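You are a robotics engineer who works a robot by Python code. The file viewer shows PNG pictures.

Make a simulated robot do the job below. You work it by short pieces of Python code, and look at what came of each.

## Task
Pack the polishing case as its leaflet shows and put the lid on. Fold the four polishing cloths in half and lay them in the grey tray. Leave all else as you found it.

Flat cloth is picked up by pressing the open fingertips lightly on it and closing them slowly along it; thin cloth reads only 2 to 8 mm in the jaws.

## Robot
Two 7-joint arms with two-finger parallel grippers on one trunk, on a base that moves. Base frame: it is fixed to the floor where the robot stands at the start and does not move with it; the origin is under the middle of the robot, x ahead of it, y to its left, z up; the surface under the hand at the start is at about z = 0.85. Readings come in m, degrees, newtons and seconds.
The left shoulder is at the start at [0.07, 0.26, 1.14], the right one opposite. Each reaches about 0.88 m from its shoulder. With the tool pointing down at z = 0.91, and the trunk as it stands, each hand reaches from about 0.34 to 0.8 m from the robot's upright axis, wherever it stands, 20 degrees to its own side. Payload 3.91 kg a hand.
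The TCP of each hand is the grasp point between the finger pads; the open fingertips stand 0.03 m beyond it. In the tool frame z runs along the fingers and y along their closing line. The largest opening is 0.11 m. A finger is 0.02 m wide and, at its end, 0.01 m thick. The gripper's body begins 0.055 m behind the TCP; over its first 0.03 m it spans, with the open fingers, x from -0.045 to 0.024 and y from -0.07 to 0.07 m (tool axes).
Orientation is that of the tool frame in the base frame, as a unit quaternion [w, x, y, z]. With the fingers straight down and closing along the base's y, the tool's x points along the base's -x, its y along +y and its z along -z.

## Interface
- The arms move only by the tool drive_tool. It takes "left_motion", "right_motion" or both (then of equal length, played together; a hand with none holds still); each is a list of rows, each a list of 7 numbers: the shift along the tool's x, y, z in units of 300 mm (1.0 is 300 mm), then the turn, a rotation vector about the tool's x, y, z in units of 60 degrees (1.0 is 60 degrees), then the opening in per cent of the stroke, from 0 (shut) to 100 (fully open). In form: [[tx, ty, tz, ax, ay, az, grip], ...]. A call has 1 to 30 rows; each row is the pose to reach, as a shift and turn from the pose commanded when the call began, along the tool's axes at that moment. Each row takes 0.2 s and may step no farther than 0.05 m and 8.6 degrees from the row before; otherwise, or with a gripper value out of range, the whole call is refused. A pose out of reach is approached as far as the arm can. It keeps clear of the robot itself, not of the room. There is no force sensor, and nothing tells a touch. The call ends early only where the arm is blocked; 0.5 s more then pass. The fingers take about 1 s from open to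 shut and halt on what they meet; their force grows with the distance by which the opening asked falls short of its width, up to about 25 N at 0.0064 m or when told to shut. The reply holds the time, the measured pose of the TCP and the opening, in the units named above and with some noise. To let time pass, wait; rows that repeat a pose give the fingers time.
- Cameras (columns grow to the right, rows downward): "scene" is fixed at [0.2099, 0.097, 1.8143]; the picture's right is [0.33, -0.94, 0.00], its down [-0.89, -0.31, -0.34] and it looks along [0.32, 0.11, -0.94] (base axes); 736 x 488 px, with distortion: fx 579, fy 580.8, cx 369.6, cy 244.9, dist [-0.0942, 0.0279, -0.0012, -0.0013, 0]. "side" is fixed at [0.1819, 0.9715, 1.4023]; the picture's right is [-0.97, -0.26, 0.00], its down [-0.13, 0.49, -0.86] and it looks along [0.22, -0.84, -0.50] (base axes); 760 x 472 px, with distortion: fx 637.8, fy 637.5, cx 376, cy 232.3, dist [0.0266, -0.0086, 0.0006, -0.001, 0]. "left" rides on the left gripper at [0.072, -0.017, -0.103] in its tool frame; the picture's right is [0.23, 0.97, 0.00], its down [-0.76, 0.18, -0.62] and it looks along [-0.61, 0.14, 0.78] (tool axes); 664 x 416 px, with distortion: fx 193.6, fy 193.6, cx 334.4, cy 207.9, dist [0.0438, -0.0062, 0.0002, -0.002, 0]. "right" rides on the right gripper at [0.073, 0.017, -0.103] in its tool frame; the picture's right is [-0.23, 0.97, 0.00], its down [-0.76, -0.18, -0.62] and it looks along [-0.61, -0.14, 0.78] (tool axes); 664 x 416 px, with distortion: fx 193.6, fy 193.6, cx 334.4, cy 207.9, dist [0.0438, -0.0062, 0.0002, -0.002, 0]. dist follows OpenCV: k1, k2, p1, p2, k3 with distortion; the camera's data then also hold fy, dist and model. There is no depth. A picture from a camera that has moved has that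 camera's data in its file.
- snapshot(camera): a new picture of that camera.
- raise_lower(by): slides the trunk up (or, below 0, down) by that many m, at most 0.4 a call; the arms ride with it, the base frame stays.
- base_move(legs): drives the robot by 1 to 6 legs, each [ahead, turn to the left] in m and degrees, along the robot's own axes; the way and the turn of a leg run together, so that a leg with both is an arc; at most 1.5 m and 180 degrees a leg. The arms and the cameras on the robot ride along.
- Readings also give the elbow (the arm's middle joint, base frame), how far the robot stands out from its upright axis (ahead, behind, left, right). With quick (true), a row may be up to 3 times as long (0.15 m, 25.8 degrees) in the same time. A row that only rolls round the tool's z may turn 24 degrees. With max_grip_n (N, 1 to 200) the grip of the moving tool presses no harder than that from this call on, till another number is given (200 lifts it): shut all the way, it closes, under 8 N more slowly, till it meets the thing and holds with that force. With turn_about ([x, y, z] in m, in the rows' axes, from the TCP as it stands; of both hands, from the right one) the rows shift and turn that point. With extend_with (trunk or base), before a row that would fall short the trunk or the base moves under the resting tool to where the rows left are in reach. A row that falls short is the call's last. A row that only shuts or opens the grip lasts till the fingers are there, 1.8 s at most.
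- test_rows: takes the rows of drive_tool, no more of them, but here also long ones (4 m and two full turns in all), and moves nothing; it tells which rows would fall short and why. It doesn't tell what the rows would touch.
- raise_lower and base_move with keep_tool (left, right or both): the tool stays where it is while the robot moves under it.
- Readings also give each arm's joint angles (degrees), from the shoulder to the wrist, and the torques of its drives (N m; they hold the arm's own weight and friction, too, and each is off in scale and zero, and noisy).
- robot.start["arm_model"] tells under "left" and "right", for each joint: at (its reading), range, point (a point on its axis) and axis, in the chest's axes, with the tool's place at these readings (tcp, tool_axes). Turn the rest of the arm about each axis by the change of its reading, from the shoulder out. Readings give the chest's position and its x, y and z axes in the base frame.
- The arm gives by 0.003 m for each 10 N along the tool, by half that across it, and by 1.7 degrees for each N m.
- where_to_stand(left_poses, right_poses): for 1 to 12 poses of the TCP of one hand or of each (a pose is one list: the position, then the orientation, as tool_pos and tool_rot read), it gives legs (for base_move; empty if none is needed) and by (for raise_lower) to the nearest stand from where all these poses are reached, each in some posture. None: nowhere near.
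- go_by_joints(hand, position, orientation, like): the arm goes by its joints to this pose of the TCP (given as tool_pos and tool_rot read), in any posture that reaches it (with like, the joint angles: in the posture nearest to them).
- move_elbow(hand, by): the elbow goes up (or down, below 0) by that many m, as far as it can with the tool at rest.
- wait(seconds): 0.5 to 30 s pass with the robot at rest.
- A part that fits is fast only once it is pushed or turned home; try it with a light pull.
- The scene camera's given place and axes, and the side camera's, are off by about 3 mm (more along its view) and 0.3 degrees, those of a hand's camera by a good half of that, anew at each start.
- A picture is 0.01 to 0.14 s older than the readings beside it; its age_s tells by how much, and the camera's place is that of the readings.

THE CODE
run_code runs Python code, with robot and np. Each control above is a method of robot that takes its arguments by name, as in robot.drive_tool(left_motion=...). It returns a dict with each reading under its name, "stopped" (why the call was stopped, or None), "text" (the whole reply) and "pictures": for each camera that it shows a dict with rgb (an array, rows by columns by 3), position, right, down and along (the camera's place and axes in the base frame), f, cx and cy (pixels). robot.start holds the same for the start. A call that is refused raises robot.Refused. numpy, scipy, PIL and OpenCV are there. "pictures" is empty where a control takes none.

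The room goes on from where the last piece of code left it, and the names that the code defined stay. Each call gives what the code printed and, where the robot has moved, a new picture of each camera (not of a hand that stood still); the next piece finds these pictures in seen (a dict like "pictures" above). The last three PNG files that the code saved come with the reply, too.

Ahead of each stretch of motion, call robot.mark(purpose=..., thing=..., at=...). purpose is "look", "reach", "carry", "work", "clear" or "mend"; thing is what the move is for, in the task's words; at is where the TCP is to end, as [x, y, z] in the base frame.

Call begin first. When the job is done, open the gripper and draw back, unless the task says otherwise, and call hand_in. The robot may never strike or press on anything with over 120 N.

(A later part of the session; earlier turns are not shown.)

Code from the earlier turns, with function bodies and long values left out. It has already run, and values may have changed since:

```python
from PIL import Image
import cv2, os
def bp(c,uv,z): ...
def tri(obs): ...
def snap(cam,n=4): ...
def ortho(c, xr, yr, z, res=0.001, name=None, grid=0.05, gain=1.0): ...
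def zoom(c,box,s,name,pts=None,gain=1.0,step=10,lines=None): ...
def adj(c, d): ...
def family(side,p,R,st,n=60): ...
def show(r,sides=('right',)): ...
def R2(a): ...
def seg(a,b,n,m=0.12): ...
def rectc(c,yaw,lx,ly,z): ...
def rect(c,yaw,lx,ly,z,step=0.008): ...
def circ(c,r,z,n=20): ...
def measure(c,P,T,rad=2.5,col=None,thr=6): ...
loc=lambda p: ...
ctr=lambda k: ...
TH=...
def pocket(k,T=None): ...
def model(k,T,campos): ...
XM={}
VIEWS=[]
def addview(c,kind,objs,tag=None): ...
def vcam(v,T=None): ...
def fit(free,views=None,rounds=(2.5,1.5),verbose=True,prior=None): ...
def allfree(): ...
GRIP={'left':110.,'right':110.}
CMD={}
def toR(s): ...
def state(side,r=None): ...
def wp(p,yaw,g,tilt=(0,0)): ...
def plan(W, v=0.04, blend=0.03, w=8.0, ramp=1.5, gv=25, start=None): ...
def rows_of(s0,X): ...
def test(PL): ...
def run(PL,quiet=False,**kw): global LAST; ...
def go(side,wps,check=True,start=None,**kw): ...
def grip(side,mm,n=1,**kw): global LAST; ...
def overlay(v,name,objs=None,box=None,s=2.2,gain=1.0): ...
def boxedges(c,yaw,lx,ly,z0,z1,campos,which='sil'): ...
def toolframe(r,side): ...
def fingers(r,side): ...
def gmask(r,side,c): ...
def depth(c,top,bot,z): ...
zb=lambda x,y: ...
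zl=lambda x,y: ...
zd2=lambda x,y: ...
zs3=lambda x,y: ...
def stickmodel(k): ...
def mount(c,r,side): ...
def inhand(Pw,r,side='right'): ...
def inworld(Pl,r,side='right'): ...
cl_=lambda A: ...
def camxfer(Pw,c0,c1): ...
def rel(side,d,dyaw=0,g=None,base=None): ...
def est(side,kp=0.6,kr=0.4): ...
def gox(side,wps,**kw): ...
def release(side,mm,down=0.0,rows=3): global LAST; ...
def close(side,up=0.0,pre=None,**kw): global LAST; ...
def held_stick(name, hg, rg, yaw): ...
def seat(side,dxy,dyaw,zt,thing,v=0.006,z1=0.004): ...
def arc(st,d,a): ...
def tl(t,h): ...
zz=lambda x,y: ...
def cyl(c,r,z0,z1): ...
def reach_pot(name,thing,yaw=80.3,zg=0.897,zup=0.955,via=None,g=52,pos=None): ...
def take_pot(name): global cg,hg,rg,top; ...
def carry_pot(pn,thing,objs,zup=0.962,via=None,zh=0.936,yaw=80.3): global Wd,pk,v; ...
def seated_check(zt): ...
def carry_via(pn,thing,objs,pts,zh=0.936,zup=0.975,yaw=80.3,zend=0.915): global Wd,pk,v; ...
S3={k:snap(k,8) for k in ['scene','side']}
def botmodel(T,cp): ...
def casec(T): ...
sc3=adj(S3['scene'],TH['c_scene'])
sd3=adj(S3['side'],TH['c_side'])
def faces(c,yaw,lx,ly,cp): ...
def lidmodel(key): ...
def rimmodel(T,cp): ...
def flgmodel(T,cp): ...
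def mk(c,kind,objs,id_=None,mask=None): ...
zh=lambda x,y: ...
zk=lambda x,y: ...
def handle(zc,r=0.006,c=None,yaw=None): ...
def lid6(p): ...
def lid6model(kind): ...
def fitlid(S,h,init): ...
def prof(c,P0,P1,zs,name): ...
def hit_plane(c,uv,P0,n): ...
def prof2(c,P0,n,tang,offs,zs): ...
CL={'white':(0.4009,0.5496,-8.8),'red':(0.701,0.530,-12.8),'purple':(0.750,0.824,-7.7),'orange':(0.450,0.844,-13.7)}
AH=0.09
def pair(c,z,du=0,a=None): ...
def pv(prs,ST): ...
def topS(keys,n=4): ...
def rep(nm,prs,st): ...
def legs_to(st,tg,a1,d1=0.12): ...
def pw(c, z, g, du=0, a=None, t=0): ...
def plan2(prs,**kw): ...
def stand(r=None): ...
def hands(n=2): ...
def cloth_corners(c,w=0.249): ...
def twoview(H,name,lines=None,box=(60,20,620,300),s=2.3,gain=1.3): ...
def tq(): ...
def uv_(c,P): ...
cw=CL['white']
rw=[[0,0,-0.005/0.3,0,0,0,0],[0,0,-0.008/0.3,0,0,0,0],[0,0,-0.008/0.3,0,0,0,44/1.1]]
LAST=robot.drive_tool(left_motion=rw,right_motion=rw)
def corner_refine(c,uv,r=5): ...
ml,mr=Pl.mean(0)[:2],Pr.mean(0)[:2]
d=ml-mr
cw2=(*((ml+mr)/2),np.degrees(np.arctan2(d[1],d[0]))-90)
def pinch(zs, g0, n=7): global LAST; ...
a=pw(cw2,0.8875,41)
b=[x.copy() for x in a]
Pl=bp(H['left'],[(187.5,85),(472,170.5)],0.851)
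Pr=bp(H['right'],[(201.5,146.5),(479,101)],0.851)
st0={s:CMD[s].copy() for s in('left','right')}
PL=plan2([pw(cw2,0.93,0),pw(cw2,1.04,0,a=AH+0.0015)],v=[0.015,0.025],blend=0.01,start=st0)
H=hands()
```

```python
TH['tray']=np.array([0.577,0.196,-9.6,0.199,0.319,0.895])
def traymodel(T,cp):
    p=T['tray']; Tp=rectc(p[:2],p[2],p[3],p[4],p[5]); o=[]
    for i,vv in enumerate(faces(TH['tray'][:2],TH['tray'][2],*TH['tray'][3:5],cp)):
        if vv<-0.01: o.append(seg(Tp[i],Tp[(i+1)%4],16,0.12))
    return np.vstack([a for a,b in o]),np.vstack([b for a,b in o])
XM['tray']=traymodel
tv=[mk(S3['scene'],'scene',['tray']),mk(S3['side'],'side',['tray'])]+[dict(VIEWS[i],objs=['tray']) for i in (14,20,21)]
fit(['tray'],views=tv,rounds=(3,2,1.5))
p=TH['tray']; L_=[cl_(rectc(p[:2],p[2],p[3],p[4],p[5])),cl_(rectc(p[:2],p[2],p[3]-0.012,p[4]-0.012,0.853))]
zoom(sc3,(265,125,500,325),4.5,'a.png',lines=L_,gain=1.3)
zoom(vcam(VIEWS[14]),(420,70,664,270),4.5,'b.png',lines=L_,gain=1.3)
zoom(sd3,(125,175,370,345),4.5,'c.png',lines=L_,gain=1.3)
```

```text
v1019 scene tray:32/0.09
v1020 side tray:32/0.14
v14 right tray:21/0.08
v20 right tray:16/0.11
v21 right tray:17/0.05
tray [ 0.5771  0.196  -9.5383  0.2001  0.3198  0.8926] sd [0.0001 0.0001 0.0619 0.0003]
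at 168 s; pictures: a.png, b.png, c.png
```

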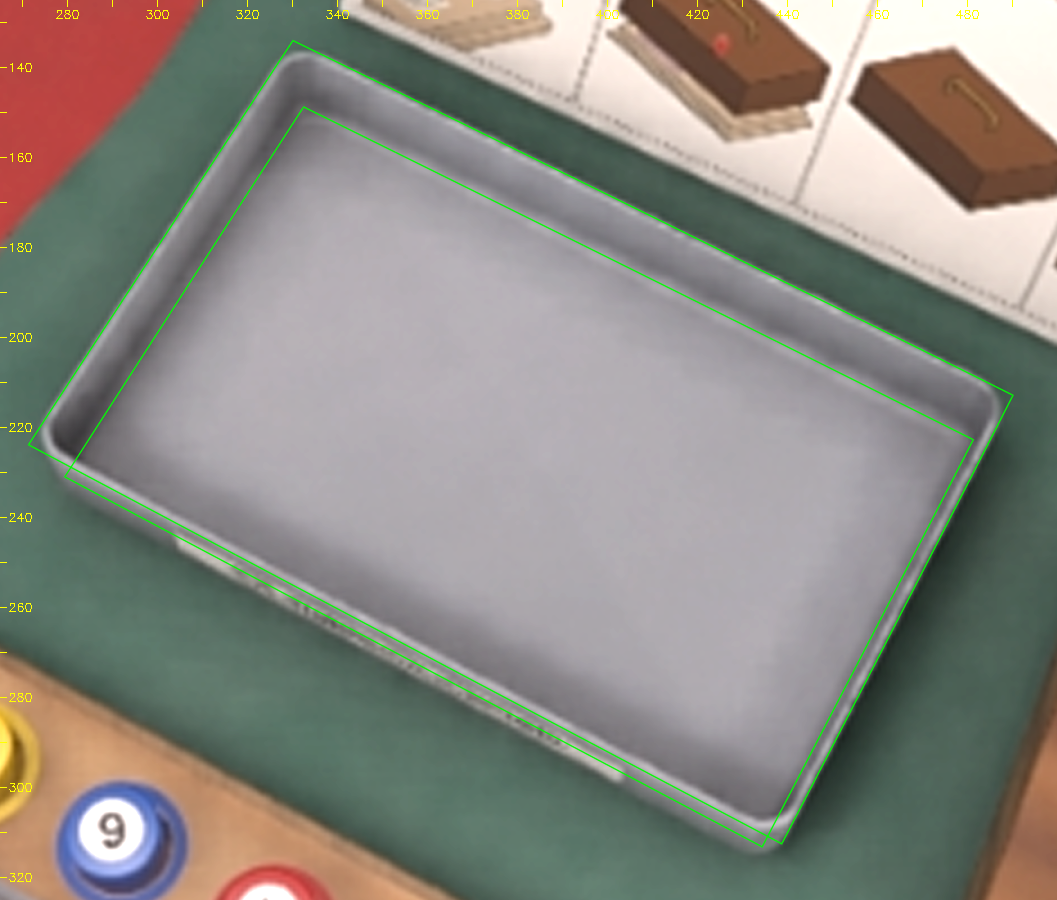

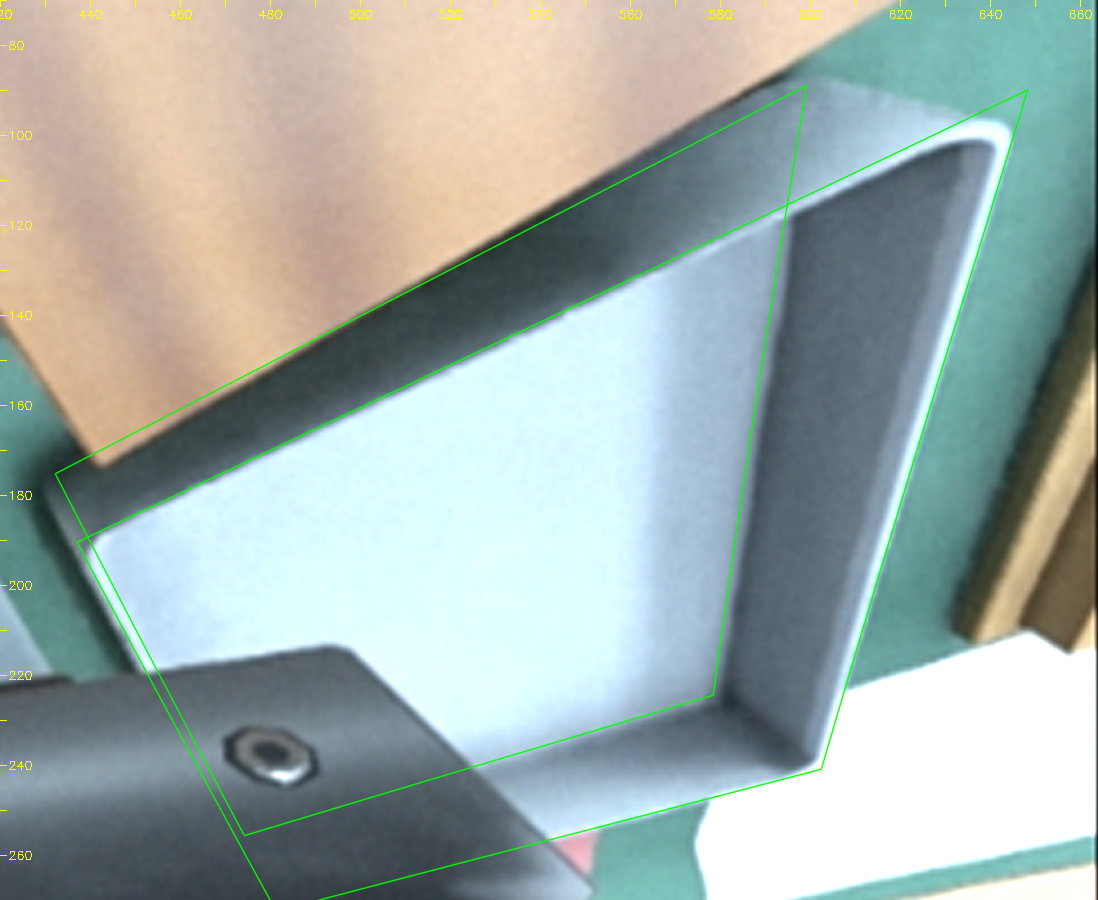

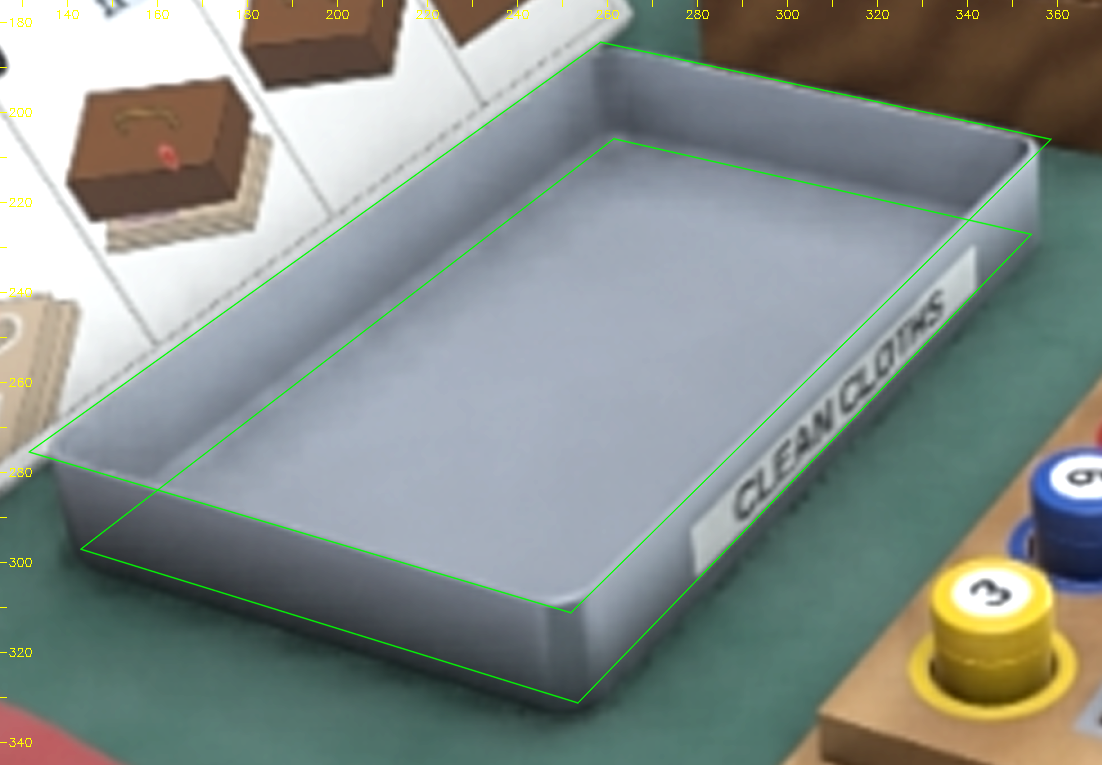

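```python
TRAY=(0.5771,0.196,-9.54)
def preride(c,st0,st1):
    # the frame c (x,y,yaw), as it must stand now to come out at c once the base has gone from st0 to st1
    l=R2(-st1[2])@(np.array(c[:2])-st1[:2]); return (*(st0[:2]+R2(st0[2])@l),c[2]-st1[2]+st0[2])
def shifted(c,du,dv=0): return (*(np.array(c[:2])+R2(c[2])@[du,dv]),c[2])
st=stand(); lg=[[0.10,-3],[0.10,-29]]; st1=st.copy()
for d,a in lg: st1=arc(st1,d,a)
print(st1)
AHW=AH+0.0015
c0=preride(shifted(TRAY,0.03),st,st1); print(c0)
PL=plan2([pw(c0,1.06,0,a=AHW)],v=0.025,w=5,ramp=2.5)
assert 'every row' in test(PL)
robot.mark(purpose='carry',thing='white cloth',at=[TRAY[0],TRAY[1],0.89]); run(PL)
def ride(lg):
    global LAST
    st0=stand(); LAST=robot.base_move(legs=lg); st1=stand()
    for s in list(CMD):
        c=CMD[s]; l=R2(-st0[2])@(c[:2]-st0[:2]); c[:2]=st1[:2]+R2(st1[2])@l; c[3]+=st1[2]-st0[2]; c[4:6]=R2(st1[2]-st0[2])@c[4:6]
    show(LAST,('left','right')); assert not LAST['stopped']
ride(lg)
print(stand(),CMD)
```

```text
[  0.1684   0.5776 -35.6925   1.3294]
(np.float64(0.5531112472999873), np.float64(0.5268241749266164), np.float64(22.459999999999997))
test (11 rows): every row is in reach
t 170.5 stopped None base [-0.0229, 0.6195, -3.6] chest z 1.3284
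  left [0.5182 0.611  1.0596] yaw -67.7 tilt 0.0 w 0.0022 q [101.6, -0.1, -111.7, 81.7, -70.1, 14.6, 108.1] el [0.433, 0.824, 1.394]
  right [0.5878 0.4429 1.0591] yaw 112.6 tilt 0.4 w 0.0026 q [102.8, 7.9, -121.4, 69.5, -66.1, 22.3, 36.4] el [0.4, 0.308, 1.396]
t 174.1 stopped None base [0.1698, 0.5776, -36.2] chest z 1.3285
  left [0.6216 0.2777 1.0602] yaw -100.1 tilt 0.0 w 0.0022 q [101.6, -0.1, -111.7, 81.6, -70.1, 14.6, 108.1] el [0.664, 0.502, 1.394]
  right [0.5898 0.098  1.0603] yaw 80.0 tilt 0.0 w 0.0026 q [102.9, 8.0, -121.3, 69.7, -66.2, 22.0, 36.6] el [0.359, 0.085, 1.397]
[  0.1701   0.578  -36.1651   1.3285] {'left': array([   0.6216,    0.2783,    1.06  , -100.0126,    0.    ,    0.    ,    0.    ]), 'right': array([ 0.5897,  0.0981,  1.06  , 79.9874,  0.    ,  0.    ,  0.    ])}
at 174 s; pictures: scene, right, left, side
```

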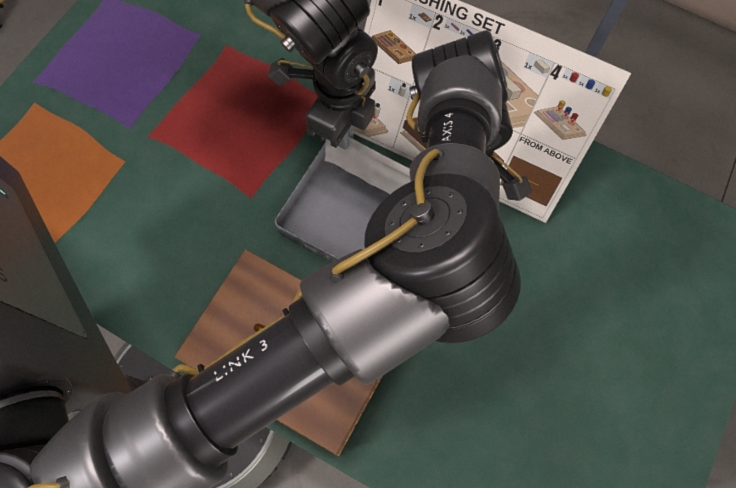

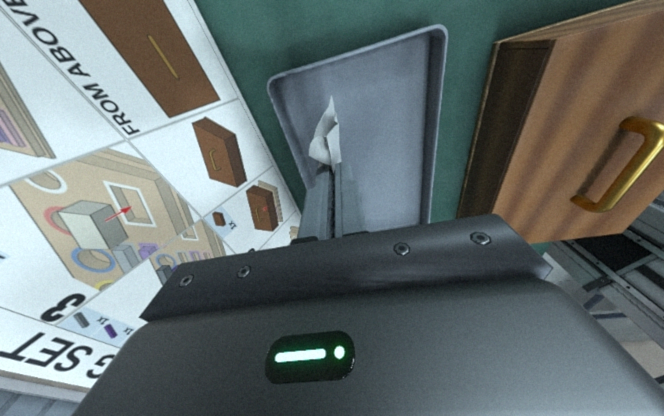

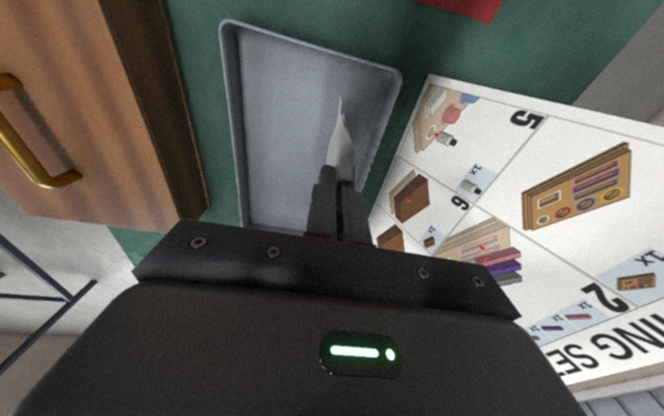

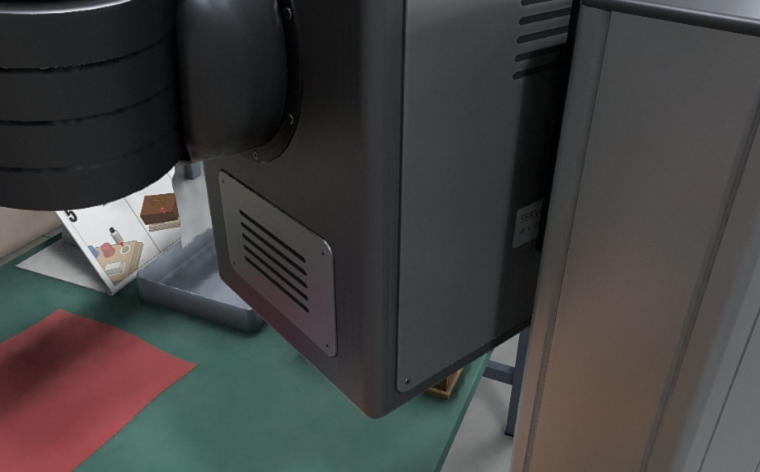

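```python
H=hands(3); scn=adj(snap('scene',3),TH['c_scene']); sdn=adj(snap('side',3),TH['c_side'])
a=zoom(H['left'],(300,80,380,200),7,None,gain=1.7); b=zoom(H['right'],(290,80,370,200),7,None,gain=1.3); c=zoom(sdn,(160,145,240,265),7,None,gain=1.7)
Image.fromarray(np.hstack([a,b,c])).save('a.png')
zoom(scn,(300,100,440,230),7,'b.png',gain=1.5)
X,e=tri([(H['left'],(341,97)),(sdn,(183,248))]); print(X,e,uv_(TRAY,X))
```

```text
[0.6264 0.3159 0.9371] [array([ 0.3, -0.2]), array([ 0.2, -0.1])] [0.0288 0.1264]
at 175 s; pictures: a.png, b.png
```

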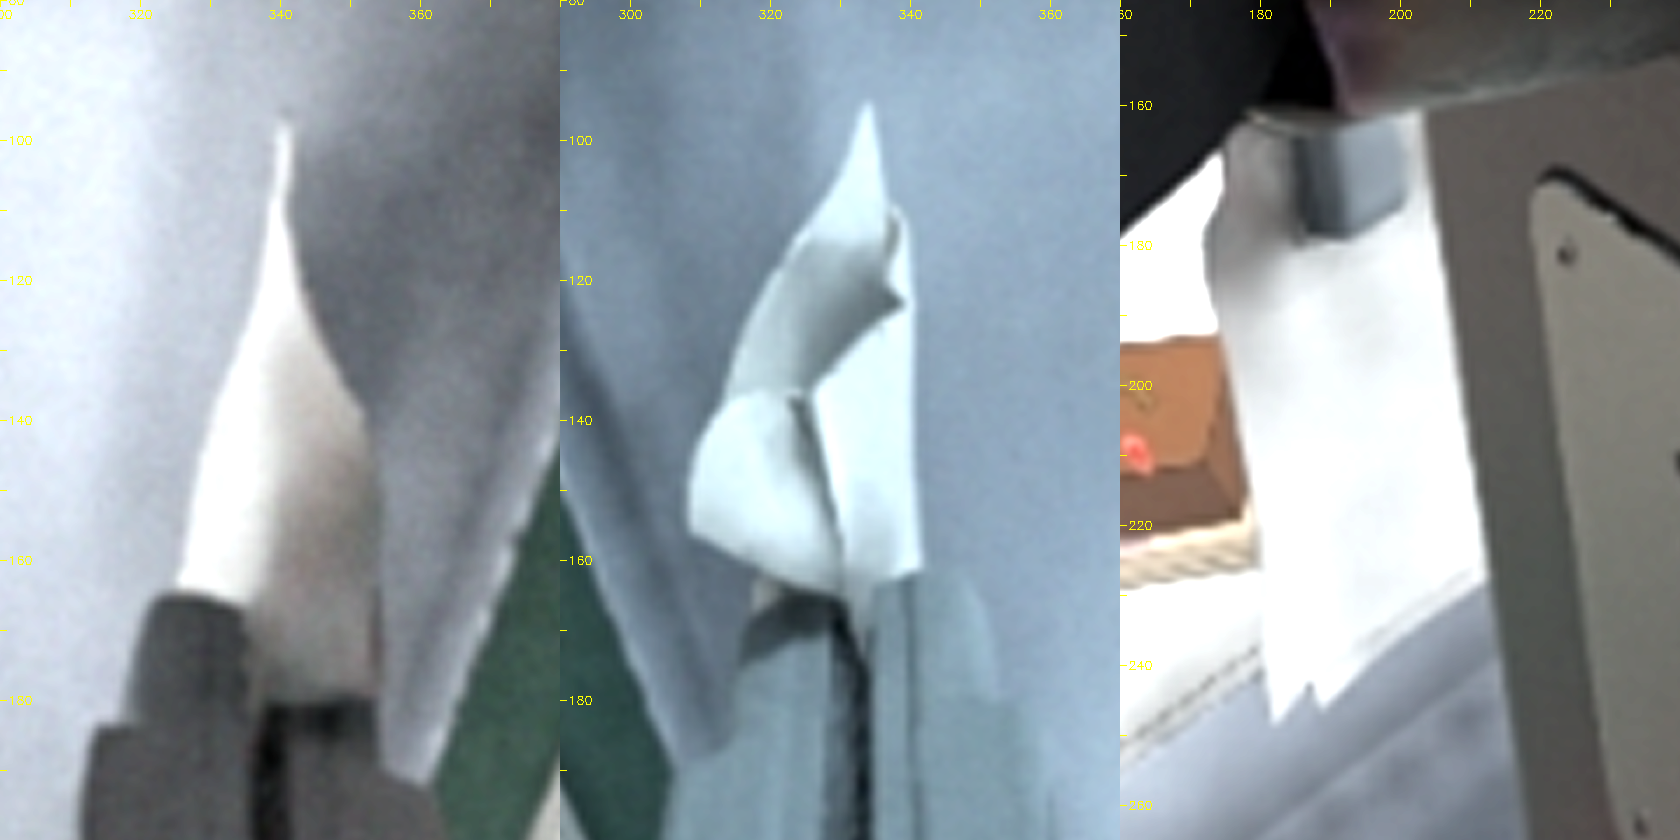

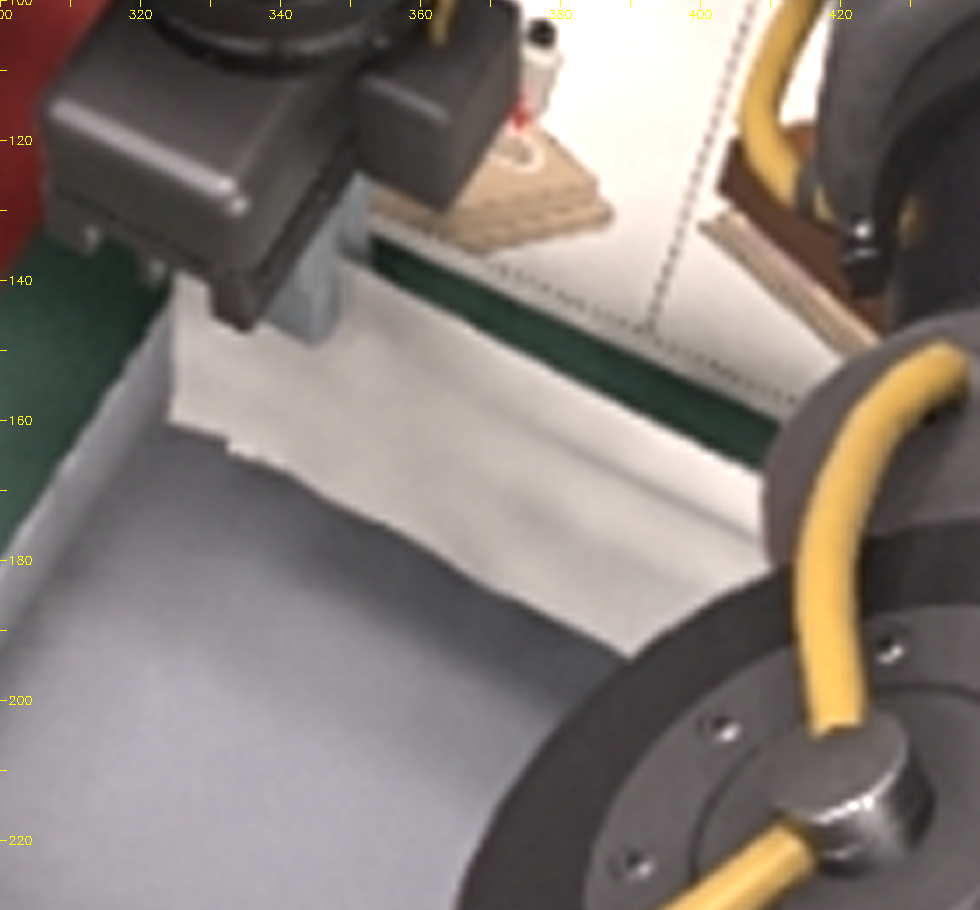

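```python
def tipw(u,h,t,g,a,zf=0.854,c=None):
    c=c or TRAY; return pw(c,zf+h+0.03*np.cos(np.radians(t)),g,du=u-0.03*np.sin(np.radians(t)),a=a,t=t)
def lay_plan(L,a,zf,u0=0.078):
    W=[tipw(u0,L+0.015,0,0,a,zf),tipw(u0-0.002,L-0.004,0,0,a,zf),tipw(u0-0.024,L-0.016,4,0,a,zf),tipw(u0-L+0.008,0.024,18,0,a,zf),tipw(u0-L-0.008,0.0105,22,0,a,zf)]
    return plan2(W,v=[0.022,0.01,0.011,0.013,0.009],blend=[0.015,0.005,0.01,0.008,0],w=5)
PL=lay_plan(0.093,AHW,0.854)
assert 'every row' in test(PL)
robot.mark(purpose='carry',thing='white cloth',at=[*shifted(TRAY,-0.034)[:2],0.892]); run(PL); tq()
H=hands(3); twoview(H,'a.png',box=(120,30,560,280),s=2.6)
```

```text
test (19 rows): every row is in reach
t 179.6 stopped None base [0.1698, 0.5776, -36.2] chest z 1.3283
  left [0.5585 0.2911 0.8919] yaw -99.7 tilt 22.2 w 0.0022 q [83.8, -14.3, -124.5, 84.2, -70.5, -20.5, 128.9] el [0.598, 0.44, 1.272]
  right [0.5284 0.1111 0.892 ] yaw 80.6 tilt 22.2 w 0.0026 q [82.3, 26.2, -118.9, 94.6, -40.1, -23.1, 35.6] el [0.269, 0.007, 1.266]
  z 0.8919 0.892 cmd 0.8923 0.8923 tq [19.52, -0.31, 5.29, -0.55] [29.62, 1.64, 6.15, 0.51]
at 180 s; pictures: scene, right, left, side, a.png
```

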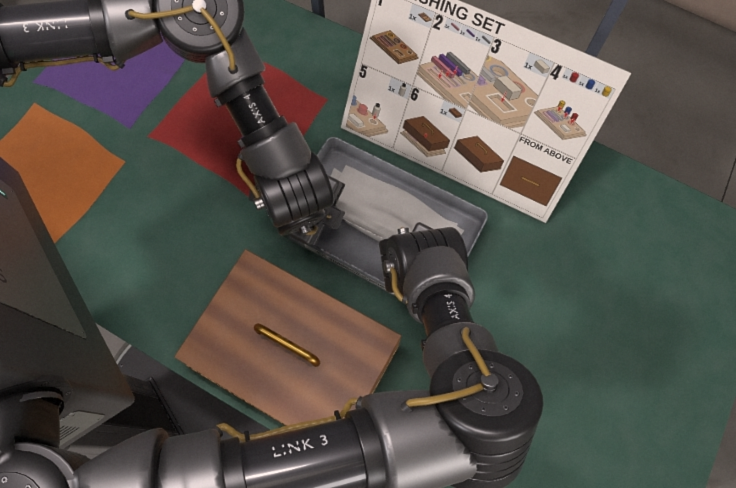

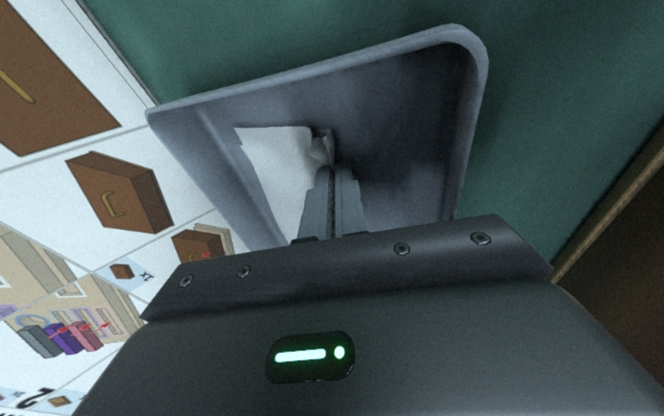

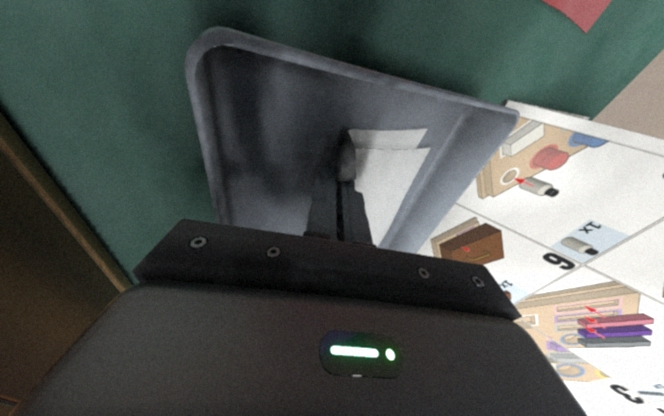

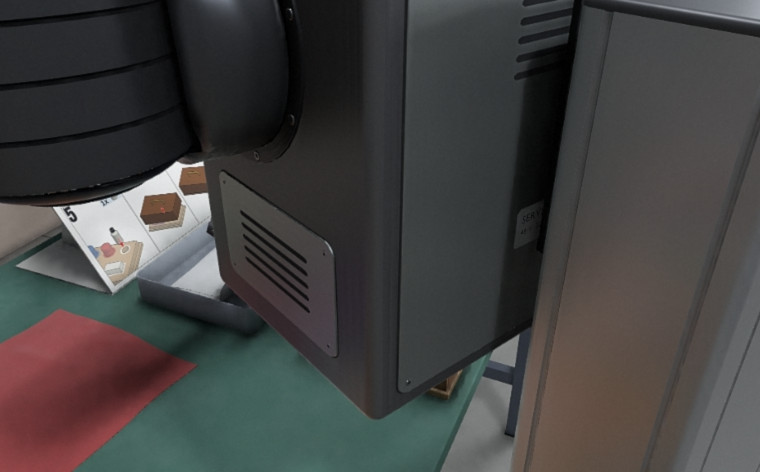

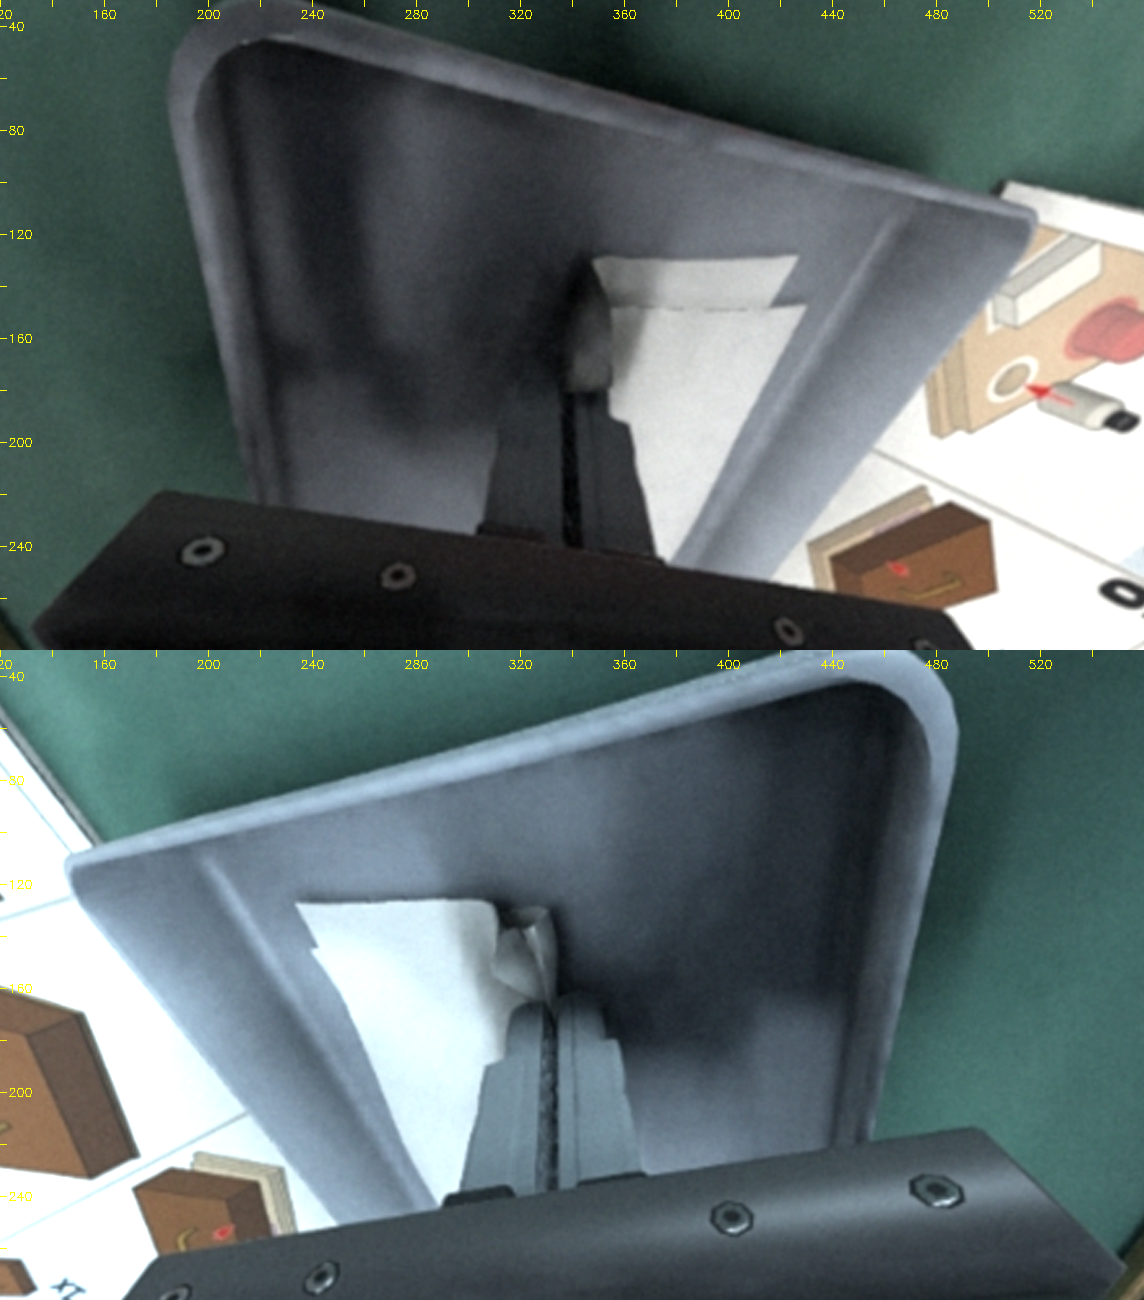

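```python
def let_go(u1,a,zf,ue=-0.047):
    W=[tipw(u1-0.006,0.0105,22,14,a,zf),tipw(ue,0.0095,22,16,a,zf),tipw(ue-0.004,0.05,18,24,a,zf),tipw(ue+0.02,0.13,0,44,a+0.02,zf)]
    return plan2(W,v=[0.004,0.008,0.018,0.03],blend=[0.002,0.004,0.02,0],gv=8,w=6)
PL=let_go(0.078-0.093-0.008,AHW,0.854)
assert 'every row' in test(PL)
robot.mark(purpose='clear',thing='white cloth',at=[*shifted(TRAY,-0.03)[:2],1.014]); run(PL)
def trayview(name):
    H=hands(3); scn=adj(snap('scene',3),TH['c_scene'])
    ims=[ortho(c,(0.45,0.71),(0.01,0.38),0.857,0.0005,None,grid=0.05,gain=1.2) for c in (H['left'],H['right'],scn)]
    Image.fromarray(np.vstack([np.hstack(ims[:2]),np.hstack([ims[2],ims[2]*0])])).save(name); return H,scn
H,scn=trayview('a.png')
```

```text
test (11 rows): every row is in reach
t 182.9 stopped None base [0.1698, 0.5776, -36.2] chest z 1.3264
  left [0.5688 0.3104 1.0146] yaw -99.7 tilt 0.2 w 0.0438 q [95.7, 1.6, -108.6, 95.0, -71.2, 3.9, 119.5] el [0.675, 0.508, 1.354]
  right [0.5322 0.0894 1.0136] yaw 80.3 tilt 0.3 w 0.0438 q [98.5, 17.5, -117.5, 83.3, -66.3, 10.9, 39.6] el [0.318, 0.039, 1.367]
at 183 s; pictures: scene, right, left, side, a.png
```

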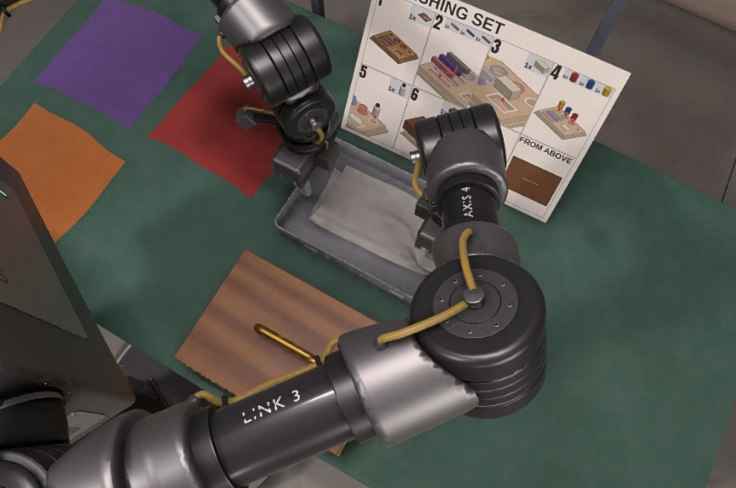

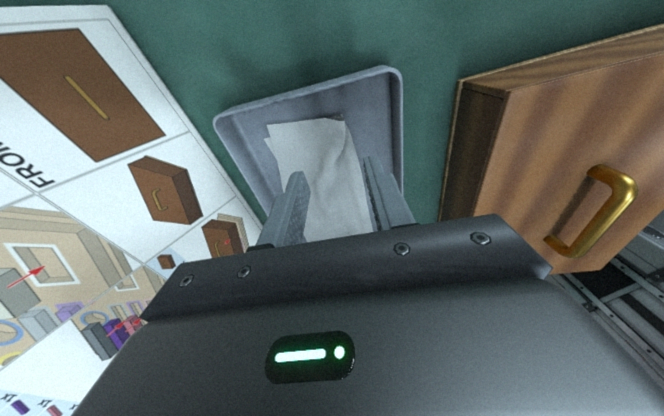

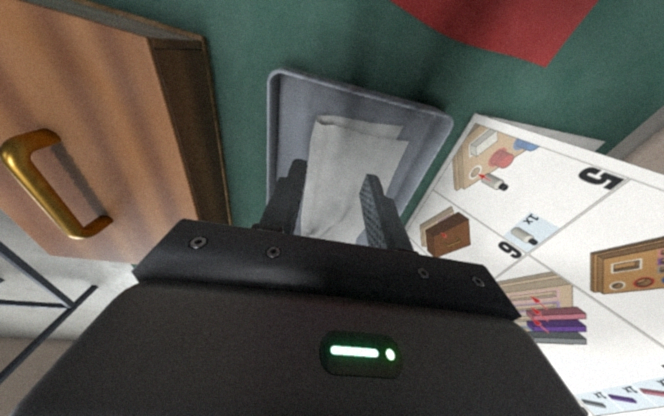

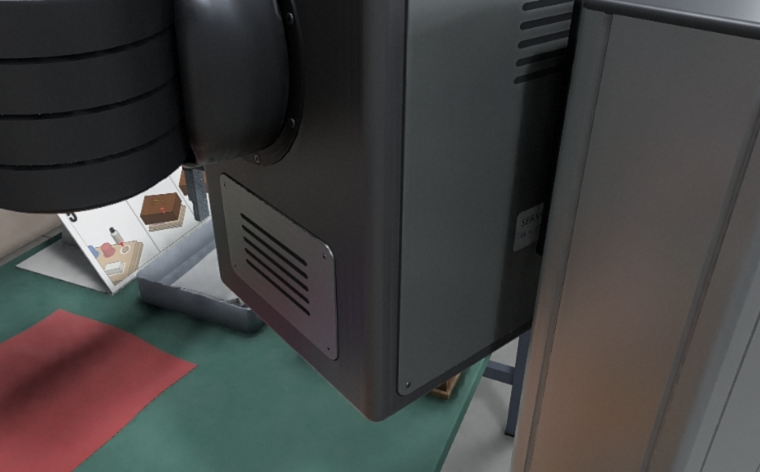

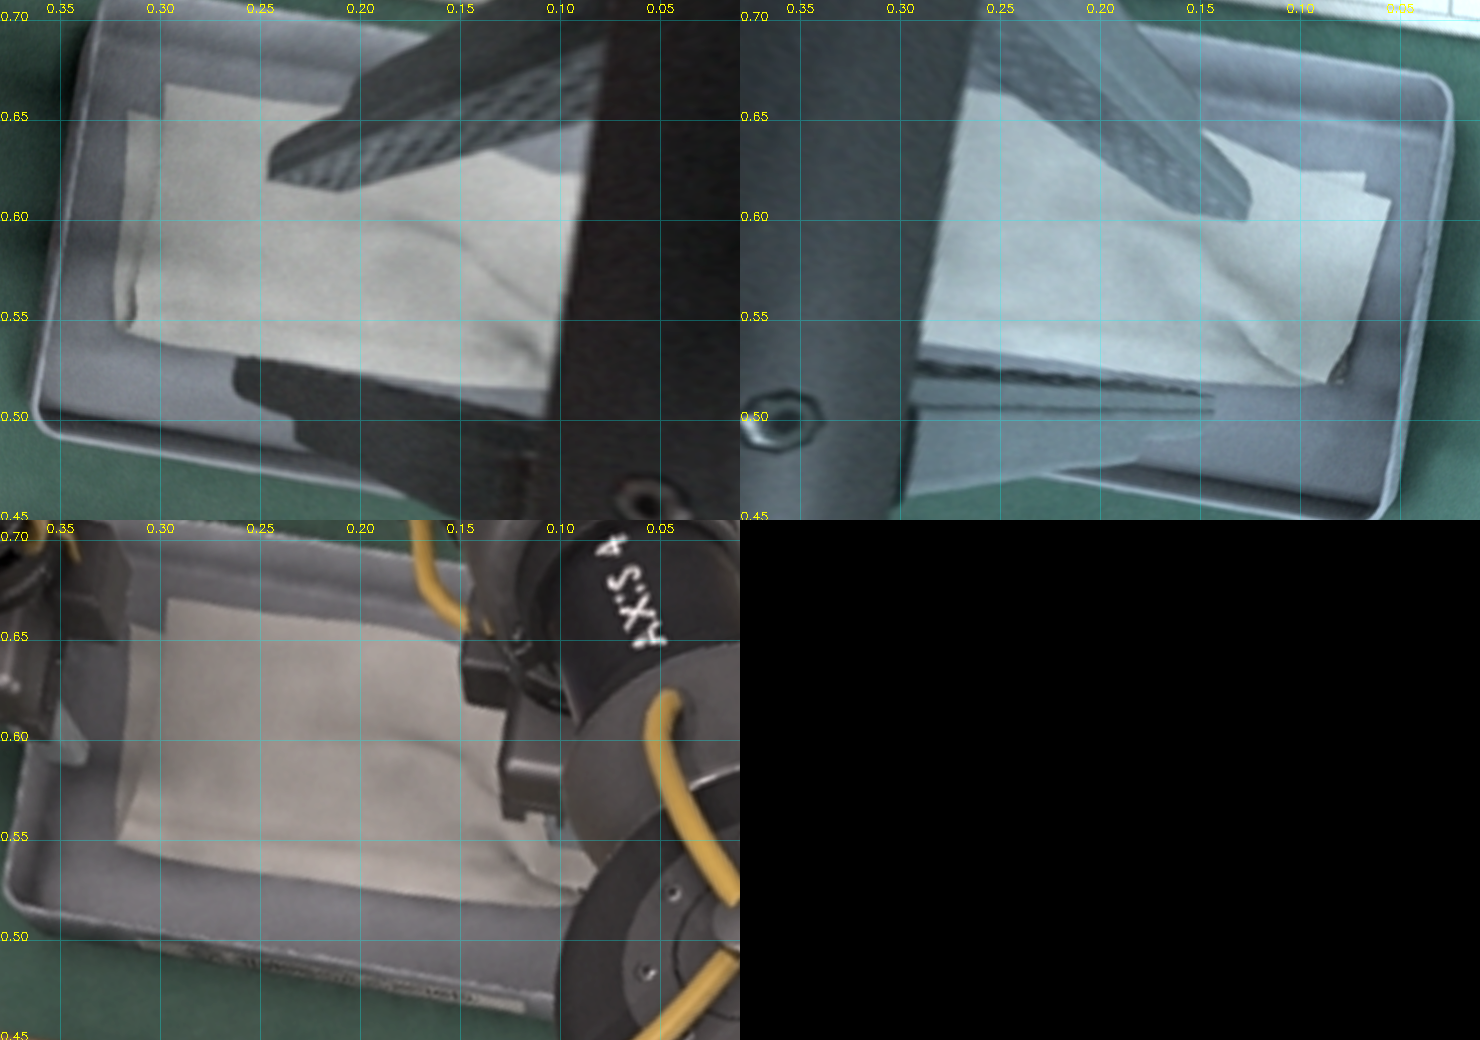

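```python
robot.mark(purpose='reach',thing='red cloth',at=[0.701,0.530,0.881])
ride([[0,28]])
def press_on(c,g=42,zs=(0.8772,0.878),zup=0.97):
    a=pw(c,zup,g); m=pw(c,0.893,g); b=[x.copy() for x in m]; b[0][2],b[1][2]=zs
    PL=plan2([a,m,b],v=[0.04,0.025,0.005],blend=[0.035,0,0],w=7)
    assert 'every row' in test(PL)
    run(PL); tq()
cw=CL['red']; press_on(cw)
H=hands(); twoview(H,'a.png',[cl_(cloth_corners(cw))],box=(90,30,580,280),s=2.6)
```

```text
t 185.4 stopped None base [0.1715, 0.5792, -8.0] chest z 1.3264
  left [0.6487 0.5314 1.0143] yaw -71.4 tilt 0.3 w 0.0438 q [95.6, 1.8, -108.5, 94.8, -71.1, 4.1, 119.1] el [0.648, 0.757, 1.354]
  right [0.7205 0.3199 1.0142] yaw 108.7 tilt 0.2 w 0.0438 q [98.5, 17.5, -117.4, 83.4, -66.4, 10.9, 39.7] el [0.557, 0.173, 1.367]
test (12 rows): every row is in reach
t 188.5 stopped None base [0.1715, 0.5792, -8.0] chest z 1.3265
  left [0.7215 0.6175 0.8799] yaw -103.0 tilt 0.1 w 0.0418 q [85.1, 7.7, -123.7, 77.7, -55.4, 2.3, 67.0] el [0.651, 0.799, 1.277]
  right [0.6809 0.4422 0.8812] yaw 77.0 tilt 0.3 w 0.0409 q [80.9, 3.5, -114.8, 75.3, -63.5, -2.7, 78.4] el [0.575, 0.264, 1.254]
  z 0.8799 0.8812 cmd 0.8772 0.878 tq [20.03, 0.38, 4.63, -0.69] [26.71, -0.51, 4.7, 0.49]
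at 189 s; pictures: scene, right, left, side, a.png
```

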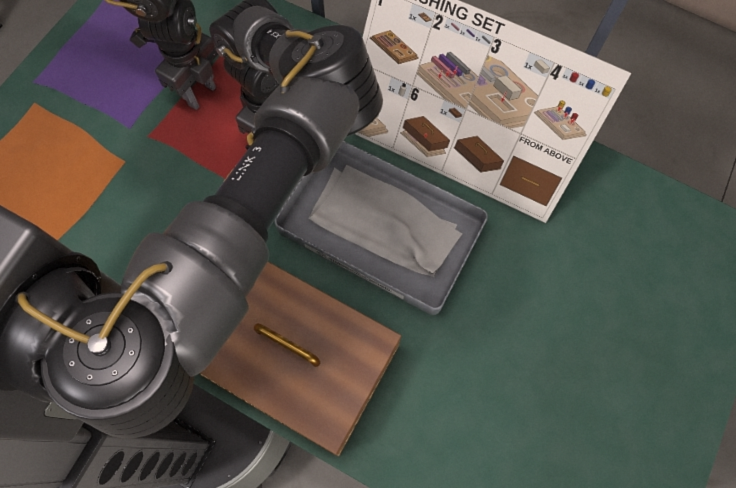

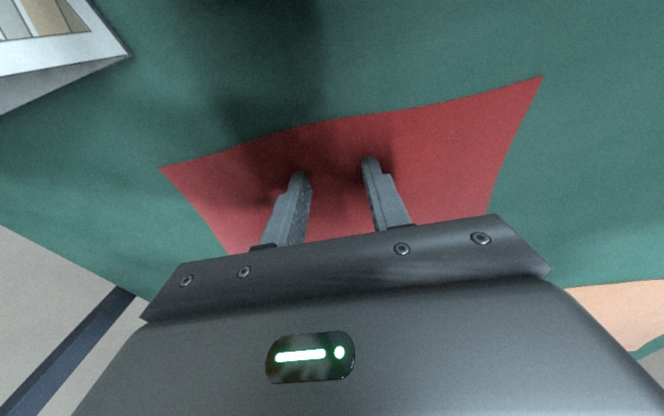

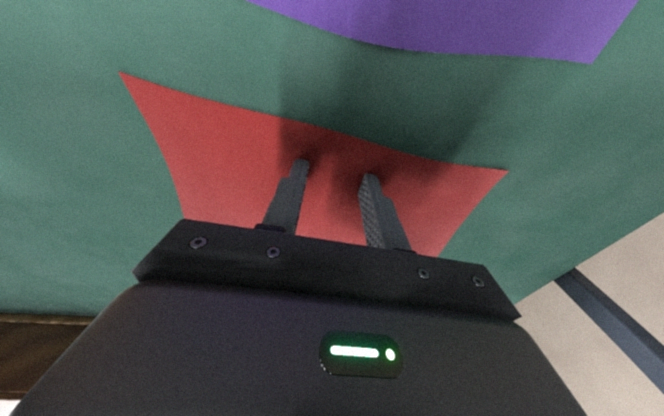

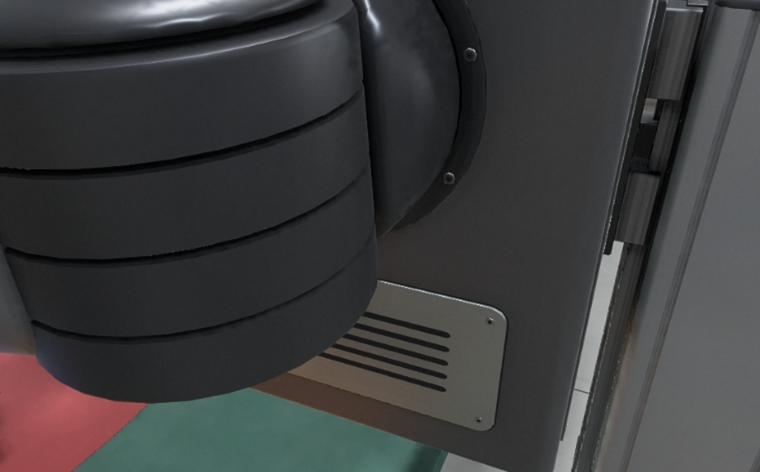

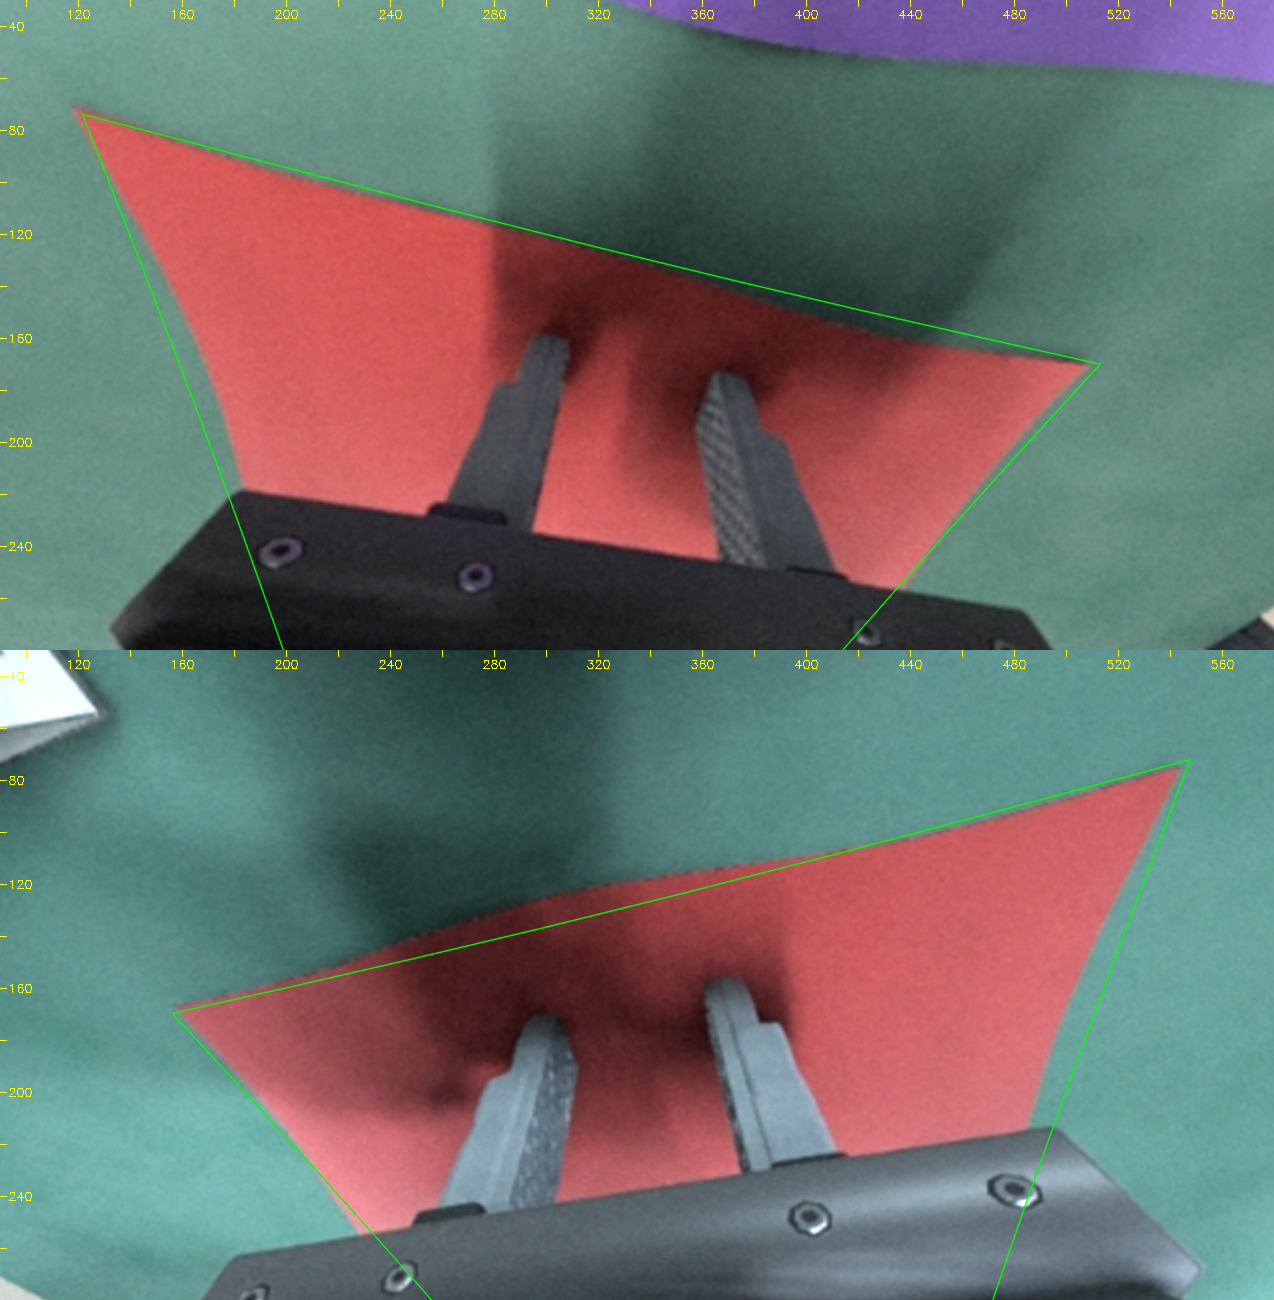

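```python
def cmask(rgb,name):
    hsv=cv2.cvtColor(cv2.GaussianBlur(rgb,(0,0),0.7),cv2.COLOR_RGB2HSV).astype(int); h,s,v=hsv[...,0],hsv[...,1],hsv[...,2]
    if name=='red': return ((h<6)|(h>168))&(s>60)&(v>35)
    if name=='orange': return (h>=6)&(h<22)&(s>80)&(v>50)
    if name=='purple': return (h>120)&(h<150)&(s>55)&(v>45)
def outer_corners(H,name,c,z=0.851):
    out={}
    for s,sg in(('left',1),('right',-1)):
        m=cmask(H[s]['rgb'],name)&~gmask(LAST,s,H[s]); m=cv2.morphologyEx(m.astype(np.uint8),cv2.MORPH_OPEN,np.ones((2,2),np.uint8))
        ys,xs=np.nonzero(m); q=uv_(c,bp(H[s],np.c_[xs-.5,ys-.5],z)); q=q[(np.abs(q[:,0])<0.15)&(q[:,1]*sg<0.15)&(q[:,1]*sg>0.06)]
        t=uv_(c,LAST[s+'_tool_pos']); out[s]=np.array([q[(-q[:,0]+sg*q[:,1]).argmax()],q[(q[:,0]+sg*q[:,1]).argmax()]])
        print('   %s near %.1f (v %.1f) far %.1f (v %.1f) w %.1f'%(s,1e3*(t[0]-out[s][0,0]),1e3*out[s][0,1],1e3*(out[s][1,0]-t[0]),1e3*out[s][1,1],1e3*LAST[s+'_width']),end='')
    print(); return out
def step_close(g,dz=(0,0)):
    global LAST
    LAST=robot.drive_tool(**{s+'_motion':[[0,0,d/0.3,0,0,0,g/1.1]] for s,d in zip(('left','right'),dz)})
    for s,d in zip(('left','right'),dz): GRIP[s]=g; CMD[s][6]=g; CMD[s][2]-=d
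robot.mark(purpose='work',thing='red cloth',at=[0.701,0.530,0.881])
outer_corners(H,'red',cw)
dz=[0.0037-(LAST[s+'_tool_pos'][2]-CMD[s][2]) for s in('left','right')]
for g in (35,27,18,9,0):
    step_close(g,dz); dz=(0,0); H=hands(1); print(LAST['time'],end=''); oc=outer_corners(H,'red',cw)
tq(); twoview(H,'a.png',box=(120,30,560,280),s=2.6)
```

```text
left near 125.9 (v 124.8) far 121.2 (v 122.6) w 41.8   right near 122.7 (v -122.9) far 121.0 (v -124.6) w 40.9
189.4   left near 121.6 (v 125.8) far 118.1 (v 122.7) w 34.5   right near 121.2 (v -121.8) far 117.0 (v -125.1) w 34.1
190.6   left near 118.0 (v 126.4) far 115.6 (v 122.0) w 28.8   right near 117.0 (v -121.3) far 114.4 (v -125.8) w 29.3
191.3   left near 113.3 (v 126.3) far 113.3 (v 122.5) w 18.3   right near 113.5 (v -121.4) far 113.1 (v -124.7) w 18.5
191.9   left near 109.1 (v 126.2) far 108.8 (v 123.2) w 9.5   right near 109.0 (v -122.0) far 110.5 (v -124.8) w 10.3
197.1   left near 110.5 (v 125.9) far 106.0 (v 124.2) w 2.2   right near 109.6 (v -121.8) far 107.2 (v -124.1) w 2.6
  z 0.8799 0.8812 cmd 0.8762 0.8775 tq [19.88, 0.35, 4.97, -1.08] [26.02, -0.37, 4.0, -0.3]
at 197 s; pictures: scene, right, left, side, a.png
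```

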